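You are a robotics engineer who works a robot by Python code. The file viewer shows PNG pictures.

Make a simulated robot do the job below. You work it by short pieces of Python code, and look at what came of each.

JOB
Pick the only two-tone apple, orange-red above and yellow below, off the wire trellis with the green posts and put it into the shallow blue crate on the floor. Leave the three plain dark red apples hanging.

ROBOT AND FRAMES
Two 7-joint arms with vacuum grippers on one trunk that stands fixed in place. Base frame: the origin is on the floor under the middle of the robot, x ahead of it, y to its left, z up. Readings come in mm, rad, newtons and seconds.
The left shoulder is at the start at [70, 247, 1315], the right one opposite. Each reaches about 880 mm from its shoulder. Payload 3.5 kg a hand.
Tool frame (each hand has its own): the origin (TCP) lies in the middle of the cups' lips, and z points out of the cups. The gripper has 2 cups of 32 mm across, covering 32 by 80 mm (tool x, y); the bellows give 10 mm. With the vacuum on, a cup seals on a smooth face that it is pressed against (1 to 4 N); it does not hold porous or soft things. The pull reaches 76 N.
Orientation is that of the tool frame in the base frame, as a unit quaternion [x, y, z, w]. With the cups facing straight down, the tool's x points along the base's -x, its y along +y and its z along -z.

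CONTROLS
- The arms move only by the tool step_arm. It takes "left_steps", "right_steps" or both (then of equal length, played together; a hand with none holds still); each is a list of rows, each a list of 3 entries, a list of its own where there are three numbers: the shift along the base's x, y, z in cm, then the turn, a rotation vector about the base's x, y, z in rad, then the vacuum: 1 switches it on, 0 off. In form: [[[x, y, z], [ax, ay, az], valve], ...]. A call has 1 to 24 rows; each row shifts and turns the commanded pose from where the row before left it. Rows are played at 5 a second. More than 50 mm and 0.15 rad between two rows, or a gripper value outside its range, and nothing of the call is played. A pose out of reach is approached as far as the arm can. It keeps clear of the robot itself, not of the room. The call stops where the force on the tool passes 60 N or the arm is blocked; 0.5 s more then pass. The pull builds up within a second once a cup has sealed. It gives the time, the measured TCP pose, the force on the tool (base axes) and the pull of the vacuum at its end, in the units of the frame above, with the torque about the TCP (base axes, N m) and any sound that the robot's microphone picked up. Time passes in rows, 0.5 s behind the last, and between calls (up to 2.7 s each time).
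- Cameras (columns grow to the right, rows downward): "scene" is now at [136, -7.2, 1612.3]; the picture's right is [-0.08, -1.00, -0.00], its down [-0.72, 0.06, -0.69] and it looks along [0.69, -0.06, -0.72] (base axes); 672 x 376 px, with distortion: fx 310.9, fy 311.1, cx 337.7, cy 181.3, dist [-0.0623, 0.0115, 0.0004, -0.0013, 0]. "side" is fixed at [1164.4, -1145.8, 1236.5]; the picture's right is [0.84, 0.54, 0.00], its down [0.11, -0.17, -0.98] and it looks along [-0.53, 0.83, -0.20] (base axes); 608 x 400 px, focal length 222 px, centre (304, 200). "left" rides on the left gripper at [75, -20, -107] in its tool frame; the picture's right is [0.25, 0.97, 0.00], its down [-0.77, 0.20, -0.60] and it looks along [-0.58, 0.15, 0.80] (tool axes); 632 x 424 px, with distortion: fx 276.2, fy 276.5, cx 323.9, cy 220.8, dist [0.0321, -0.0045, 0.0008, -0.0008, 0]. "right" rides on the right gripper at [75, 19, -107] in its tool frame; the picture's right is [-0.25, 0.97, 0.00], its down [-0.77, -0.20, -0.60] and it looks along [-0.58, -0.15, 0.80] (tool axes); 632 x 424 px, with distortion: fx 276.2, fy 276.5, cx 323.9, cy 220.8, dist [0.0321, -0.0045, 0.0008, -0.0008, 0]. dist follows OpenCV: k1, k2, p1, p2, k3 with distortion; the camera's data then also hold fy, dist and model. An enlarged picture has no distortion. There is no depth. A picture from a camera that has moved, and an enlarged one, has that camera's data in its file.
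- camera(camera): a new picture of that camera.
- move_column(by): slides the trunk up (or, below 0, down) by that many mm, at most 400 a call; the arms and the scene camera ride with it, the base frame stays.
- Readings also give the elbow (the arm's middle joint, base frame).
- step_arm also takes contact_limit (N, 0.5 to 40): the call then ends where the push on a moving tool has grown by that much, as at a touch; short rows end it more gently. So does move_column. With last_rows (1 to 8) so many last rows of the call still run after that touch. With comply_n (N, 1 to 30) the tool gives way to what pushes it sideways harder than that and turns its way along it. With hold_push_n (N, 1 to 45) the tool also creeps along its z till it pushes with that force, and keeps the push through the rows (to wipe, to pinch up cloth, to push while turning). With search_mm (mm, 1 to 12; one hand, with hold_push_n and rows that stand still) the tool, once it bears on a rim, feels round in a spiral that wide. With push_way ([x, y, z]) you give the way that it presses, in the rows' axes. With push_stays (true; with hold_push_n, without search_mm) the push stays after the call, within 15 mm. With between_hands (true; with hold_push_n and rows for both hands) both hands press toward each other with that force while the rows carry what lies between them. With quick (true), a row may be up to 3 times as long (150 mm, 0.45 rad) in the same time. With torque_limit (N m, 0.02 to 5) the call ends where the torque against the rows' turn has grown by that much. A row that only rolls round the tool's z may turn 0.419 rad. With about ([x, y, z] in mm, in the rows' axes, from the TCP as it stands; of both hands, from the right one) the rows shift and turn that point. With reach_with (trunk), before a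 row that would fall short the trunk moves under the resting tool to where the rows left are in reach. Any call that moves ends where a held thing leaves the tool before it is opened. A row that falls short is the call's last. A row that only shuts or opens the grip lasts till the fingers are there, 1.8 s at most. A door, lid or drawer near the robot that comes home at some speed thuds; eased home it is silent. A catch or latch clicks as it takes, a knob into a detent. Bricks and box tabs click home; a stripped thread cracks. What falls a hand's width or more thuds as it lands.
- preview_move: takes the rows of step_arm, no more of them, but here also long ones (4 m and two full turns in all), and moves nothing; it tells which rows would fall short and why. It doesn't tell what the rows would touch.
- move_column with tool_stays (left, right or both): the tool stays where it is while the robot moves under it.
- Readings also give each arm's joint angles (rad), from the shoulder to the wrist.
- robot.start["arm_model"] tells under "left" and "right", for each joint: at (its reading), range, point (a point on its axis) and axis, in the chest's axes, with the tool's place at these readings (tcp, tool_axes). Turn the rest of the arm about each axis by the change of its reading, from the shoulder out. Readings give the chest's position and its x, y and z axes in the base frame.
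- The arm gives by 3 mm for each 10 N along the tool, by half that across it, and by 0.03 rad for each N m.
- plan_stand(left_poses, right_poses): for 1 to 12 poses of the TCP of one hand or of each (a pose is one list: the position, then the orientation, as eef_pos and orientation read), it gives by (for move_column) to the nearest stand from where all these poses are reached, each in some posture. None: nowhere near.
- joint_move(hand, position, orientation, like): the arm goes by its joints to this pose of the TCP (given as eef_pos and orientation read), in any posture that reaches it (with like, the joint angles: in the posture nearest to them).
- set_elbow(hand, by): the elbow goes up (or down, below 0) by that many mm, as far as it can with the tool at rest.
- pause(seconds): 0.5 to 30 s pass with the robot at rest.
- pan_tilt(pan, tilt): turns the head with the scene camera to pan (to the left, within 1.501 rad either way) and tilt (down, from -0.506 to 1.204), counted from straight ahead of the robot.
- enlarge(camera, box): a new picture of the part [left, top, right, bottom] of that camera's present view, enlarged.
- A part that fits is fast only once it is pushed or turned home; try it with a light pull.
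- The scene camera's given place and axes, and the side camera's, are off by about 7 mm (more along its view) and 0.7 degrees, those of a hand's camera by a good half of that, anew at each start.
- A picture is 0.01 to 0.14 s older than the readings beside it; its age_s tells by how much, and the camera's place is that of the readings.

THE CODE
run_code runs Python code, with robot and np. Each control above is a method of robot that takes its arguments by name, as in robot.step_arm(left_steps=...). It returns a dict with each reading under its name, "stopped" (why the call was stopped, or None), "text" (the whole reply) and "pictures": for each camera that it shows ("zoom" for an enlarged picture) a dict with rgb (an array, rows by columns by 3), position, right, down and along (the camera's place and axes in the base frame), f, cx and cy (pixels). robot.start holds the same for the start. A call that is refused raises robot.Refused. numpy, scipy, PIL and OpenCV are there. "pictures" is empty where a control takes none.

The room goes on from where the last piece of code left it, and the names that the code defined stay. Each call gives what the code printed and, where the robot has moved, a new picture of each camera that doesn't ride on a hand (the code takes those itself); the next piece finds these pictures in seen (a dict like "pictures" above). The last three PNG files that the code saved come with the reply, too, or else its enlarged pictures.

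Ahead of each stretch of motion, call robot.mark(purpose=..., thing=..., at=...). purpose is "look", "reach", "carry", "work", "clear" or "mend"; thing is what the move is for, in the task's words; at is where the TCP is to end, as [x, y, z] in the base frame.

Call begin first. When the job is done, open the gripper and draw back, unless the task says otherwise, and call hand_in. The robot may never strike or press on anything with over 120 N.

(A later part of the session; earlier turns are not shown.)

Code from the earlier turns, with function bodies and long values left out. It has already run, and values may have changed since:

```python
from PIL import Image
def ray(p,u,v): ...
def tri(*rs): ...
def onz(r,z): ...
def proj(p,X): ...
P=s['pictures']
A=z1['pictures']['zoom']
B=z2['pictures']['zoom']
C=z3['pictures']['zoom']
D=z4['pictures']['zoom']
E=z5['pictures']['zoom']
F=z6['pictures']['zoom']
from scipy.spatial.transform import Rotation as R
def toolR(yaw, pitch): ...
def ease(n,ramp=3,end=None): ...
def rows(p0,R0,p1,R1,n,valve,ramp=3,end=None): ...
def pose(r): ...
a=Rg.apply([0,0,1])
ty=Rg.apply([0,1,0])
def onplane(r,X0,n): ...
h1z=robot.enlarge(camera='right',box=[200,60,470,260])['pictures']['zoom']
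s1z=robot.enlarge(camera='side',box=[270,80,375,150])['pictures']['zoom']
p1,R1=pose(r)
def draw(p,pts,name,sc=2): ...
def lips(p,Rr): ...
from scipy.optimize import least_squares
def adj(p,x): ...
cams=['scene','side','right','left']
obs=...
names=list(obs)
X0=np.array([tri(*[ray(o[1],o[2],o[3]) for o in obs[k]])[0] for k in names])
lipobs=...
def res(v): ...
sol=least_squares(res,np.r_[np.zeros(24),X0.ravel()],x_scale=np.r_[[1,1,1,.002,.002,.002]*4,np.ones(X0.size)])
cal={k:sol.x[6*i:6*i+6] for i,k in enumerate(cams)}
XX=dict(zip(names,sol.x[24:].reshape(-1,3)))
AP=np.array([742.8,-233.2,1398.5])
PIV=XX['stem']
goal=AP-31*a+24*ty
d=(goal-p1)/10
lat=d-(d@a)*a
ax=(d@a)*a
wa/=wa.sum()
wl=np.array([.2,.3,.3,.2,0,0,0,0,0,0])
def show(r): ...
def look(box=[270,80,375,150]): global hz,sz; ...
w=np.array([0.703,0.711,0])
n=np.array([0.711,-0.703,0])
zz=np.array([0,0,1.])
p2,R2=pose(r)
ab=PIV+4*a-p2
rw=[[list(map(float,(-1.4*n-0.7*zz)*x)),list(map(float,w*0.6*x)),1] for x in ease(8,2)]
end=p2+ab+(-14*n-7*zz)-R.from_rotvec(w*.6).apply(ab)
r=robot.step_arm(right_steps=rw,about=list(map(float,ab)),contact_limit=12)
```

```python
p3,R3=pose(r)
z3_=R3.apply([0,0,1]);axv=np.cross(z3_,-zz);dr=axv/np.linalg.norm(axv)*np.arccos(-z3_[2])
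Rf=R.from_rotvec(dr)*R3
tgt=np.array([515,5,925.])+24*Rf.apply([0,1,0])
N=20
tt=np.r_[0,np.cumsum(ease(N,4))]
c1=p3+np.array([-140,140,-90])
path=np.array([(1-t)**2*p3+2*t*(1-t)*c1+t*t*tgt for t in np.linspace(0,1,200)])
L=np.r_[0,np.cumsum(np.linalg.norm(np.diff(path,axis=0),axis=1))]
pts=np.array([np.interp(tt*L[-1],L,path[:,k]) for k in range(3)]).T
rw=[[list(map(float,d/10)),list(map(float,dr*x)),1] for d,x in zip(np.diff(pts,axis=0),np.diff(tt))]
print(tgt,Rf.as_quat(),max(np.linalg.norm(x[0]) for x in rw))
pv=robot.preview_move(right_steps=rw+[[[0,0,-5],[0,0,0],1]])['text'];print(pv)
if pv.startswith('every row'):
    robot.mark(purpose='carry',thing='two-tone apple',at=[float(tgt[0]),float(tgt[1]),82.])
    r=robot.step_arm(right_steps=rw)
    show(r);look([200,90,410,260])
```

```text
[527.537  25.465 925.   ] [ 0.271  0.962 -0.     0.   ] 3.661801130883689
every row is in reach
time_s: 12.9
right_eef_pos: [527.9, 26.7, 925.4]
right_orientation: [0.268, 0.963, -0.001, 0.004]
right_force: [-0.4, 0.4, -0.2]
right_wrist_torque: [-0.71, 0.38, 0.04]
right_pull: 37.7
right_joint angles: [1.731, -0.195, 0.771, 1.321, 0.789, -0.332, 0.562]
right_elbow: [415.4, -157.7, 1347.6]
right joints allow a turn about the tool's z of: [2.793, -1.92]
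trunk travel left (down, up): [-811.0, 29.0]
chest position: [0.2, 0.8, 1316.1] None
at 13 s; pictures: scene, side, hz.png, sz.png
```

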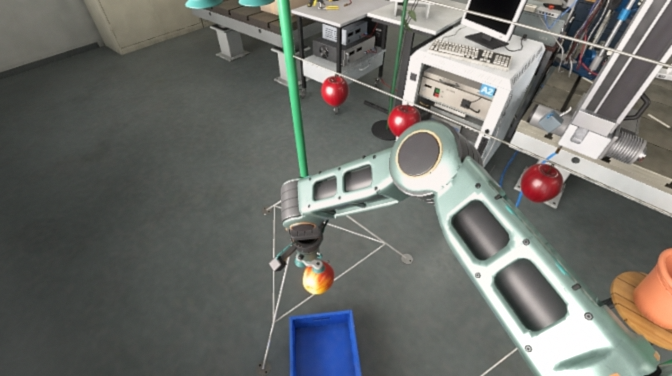

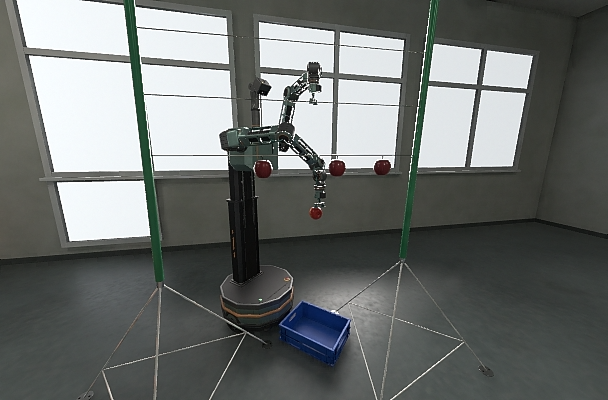

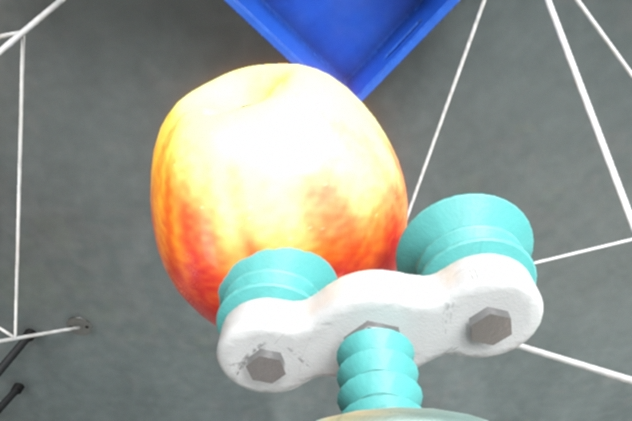

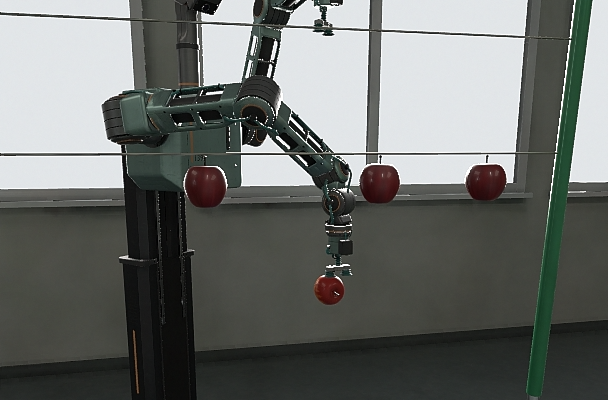

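```python
r=robot.move_column(by=-400);show(r)
if r['stopped'] is None and r['right_pull']>30:
    r=robot.move_column(by=-400);show(r)
look([240,250,390,380])
h=robot.camera(camera='right')['pictures']['right'];Image.fromarray(h['rgb']).save('hz.png')
```

```text
time_s: 18.3
right_eef_pos: [527.6, 25.2, 525.6]
right_orientation: [0.273, 0.962, 0.0, 0.001]
right_force: [-0.2, 0.0, -0.2]
right_wrist_torque: [-0.66, 0.42, 0.03]
right_pull: 37.7
right_joint angles: [1.735, -0.194, 0.768, 1.323, 0.78, -0.339, 0.574]
right_elbow: [416.8, -157.6, 950.5]
trunk travel left (down, up): [-411.0, 429.0]
chest position: [0.6, 0.0, 914.6] None
time_s: 23.8
right_eef_pos: [527.8, 25.9, 124.8]
right_orientation: [0.273, 0.962, 0.0, 0.001]
right_force: [0.1, -0.1, 0.5]
right_wrist_torque: [-0.68, 0.41, 0.02]
right_pull: 38.0
right_joint angles: [1.742, -0.195, 0.763, 1.332, 0.771, -0.34, 0.583]
right_elbow: [414.9, -154.4, 549.8]
trunk travel left (down, up): [-11.0, 829.0]
chest position: [-1.0, 0.6, 513.3] None
at 24 s; pictures: scene, side, sz.png, hz.png
```

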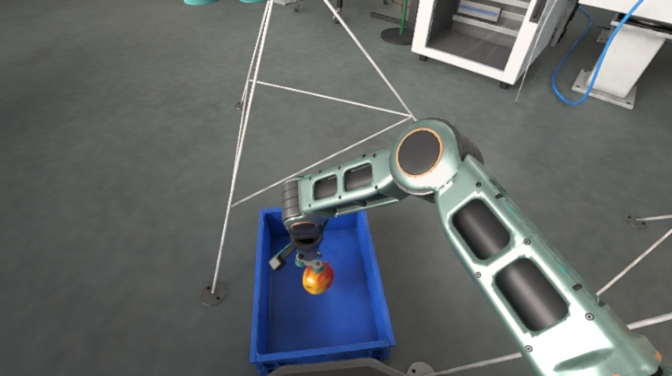

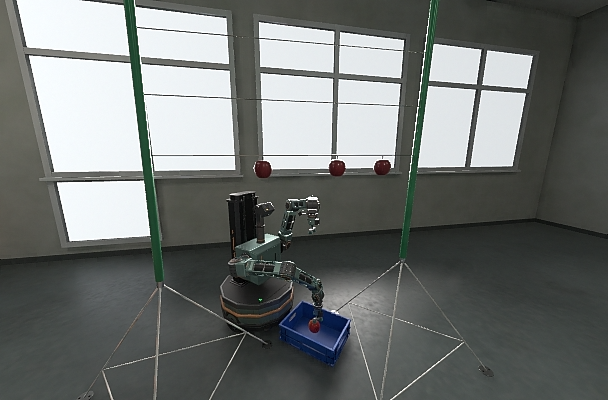

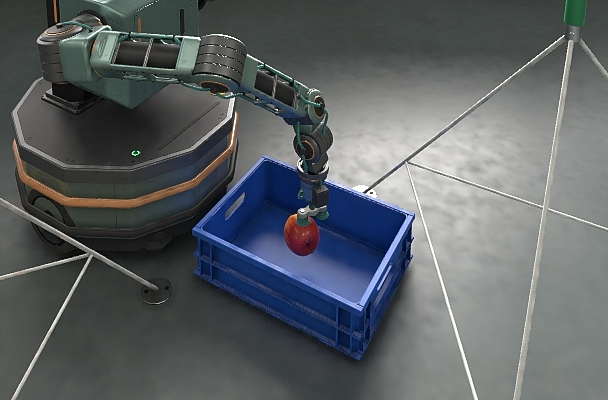

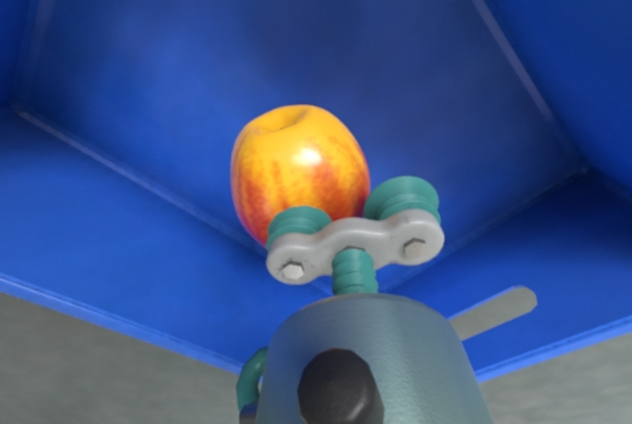

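```python
robot.mark(purpose='carry',thing='two-tone apple',at=[528,26,80])
rw=[[[0,0,-0.5],[0,0,0],1]]*7+[[[0,0,-0.3],[0,0,0],1]]*8
r=robot.step_arm(right_steps=rw,contact_limit=3)
show(r);look([240,250,390,380])
```

```text
time_s: 26.8
right_eef_pos: [528.1, 26.0, 78.7]
right_orientation: [0.273, 0.962, 0.0, 0.001]
right_force: [0.0, 0.5, -0.7]
right_wrist_torque: [-0.7, 0.45, 0.06]
right_pull: 37.5
right_joint angles: [1.641, -0.225, 0.709, 1.237, 0.735, -0.318, 0.559]
right_elbow: [414.3, -147.2, 513.6]
right joints allow a turn about the tool's z of: [2.967, -3.84]
trunk travel left (down, up): [-10.0, 830.0]
chest position: [-0.9, 0.6, 513.3]
stopped in row 12 (right hand): the force on the tool changed by as much as was asked; the commanded pose now lies on the row's line, as far along as the tool got stopped in row 12 (right hand): the force on the tool changed by as much as was asked; the commanded pose now lies on the row's line, as far along as the tool got
at 27 s; pictures: scene, side, hz.png, sz.png
```

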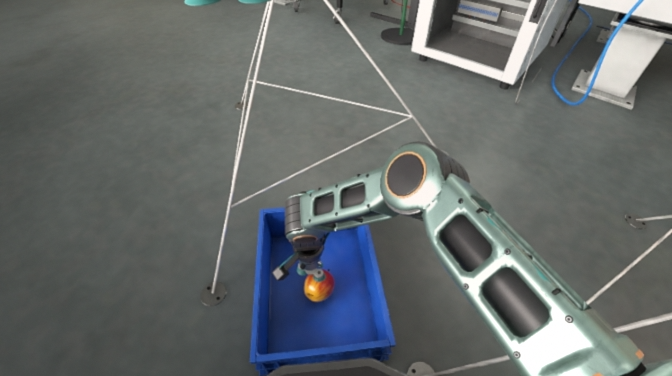

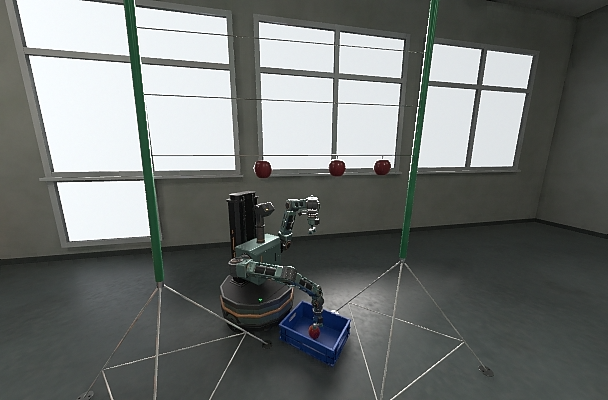

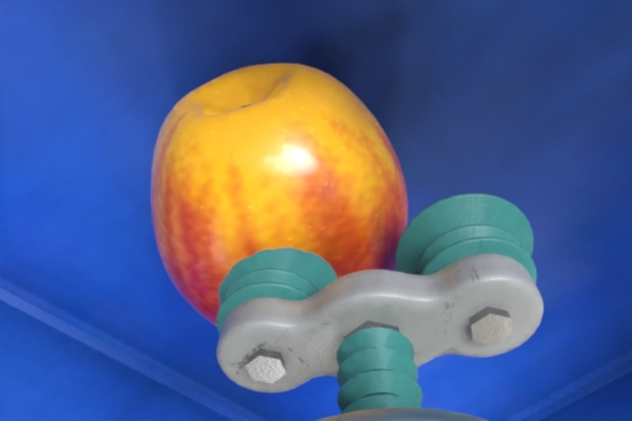

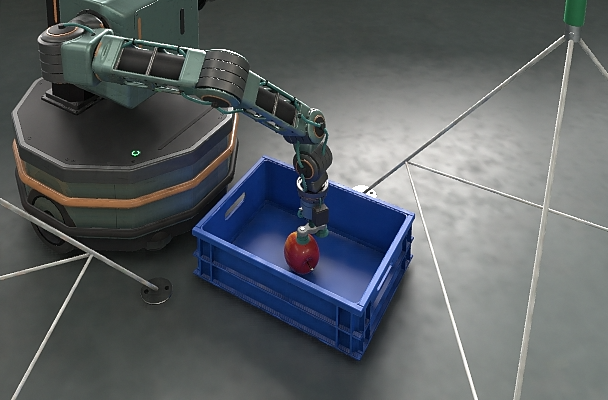

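```python
robot.mark(purpose='clear',thing='two-tone apple',at=[528,26,259])
rw=[[[0,0,0],[0,0,0],0]]*3+[[[0,0,z],[0,0,0],0] for z in [0.5,1,2,3,3.5,3.5,2.5,1.5,0.5]]
r=robot.step_arm(right_steps=rw)
show(r)
a1=robot.enlarge(camera='scene',box=[220,195,430,376])['pictures']['zoom'];Image.fromarray(a1['rgb']).save('f1.png')
a2=robot.enlarge(camera='side',box=[200,250,400,400])['pictures']['zoom'];Image.fromarray(a2['rgb']).save('f2.png')
a3=robot.enlarge(camera='side',box=[235,85,420,205])['pictures']['zoom'];Image.fromarray(a3['rgb']).save('f3.png')
```

```text
time_s: 30.1
right_eef_pos: [525.6, 25.0, 258.7]
right_orientation: [0.273, 0.962, 0.0, 0.001]
right_force: [-0.1, 0.1, 0.4]
right_wrist_torque: [0.02, 0.0, -0.02]
right_pull: 0.0
right_joint angles: [2.025, -0.126, 0.881, 1.491, 0.85, -0.501, 0.627]
right_elbow: [394.1, -180.5, 647.0]
right joints allow a turn about the tool's z of: [2.618, -2.269]
trunk travel left (down, up): [-10.0, 830.0]
chest position: [-0.9, 0.6, 513.3] None
at 30 s; pictures: scene, side, f1.png, f2.png, f3.png
```

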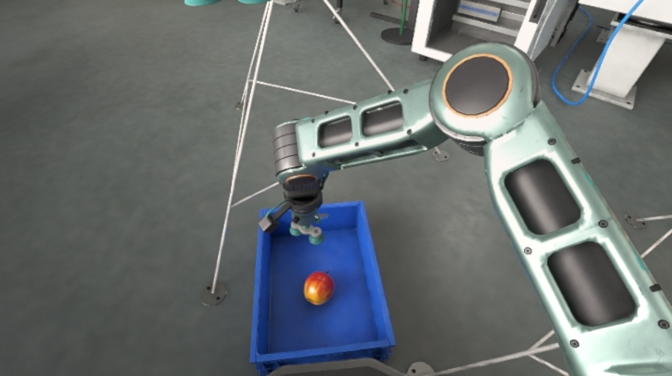

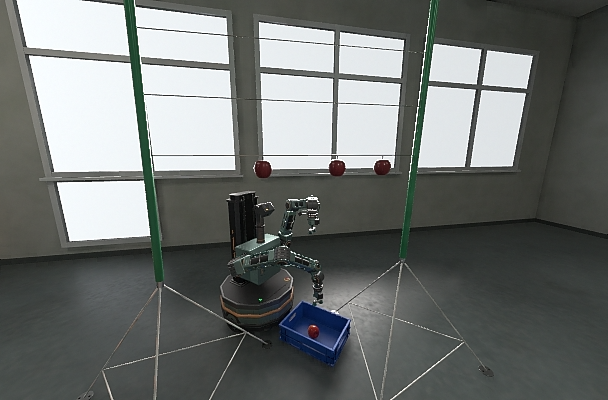

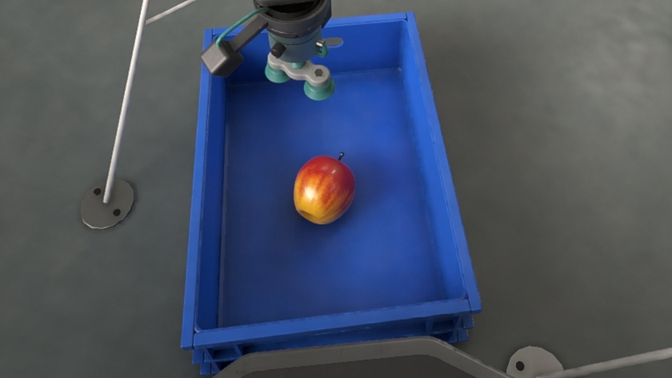

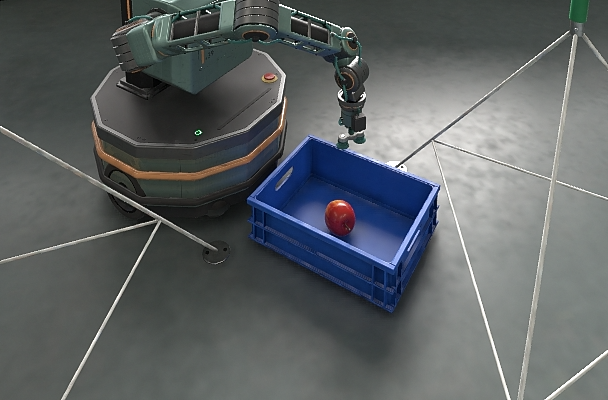

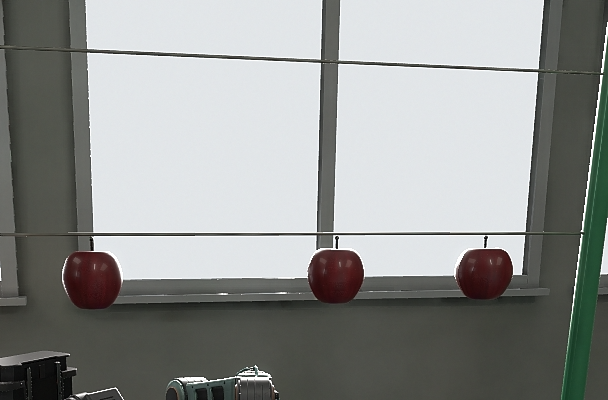

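Request:
hand_in()

```text
Handed in.
```

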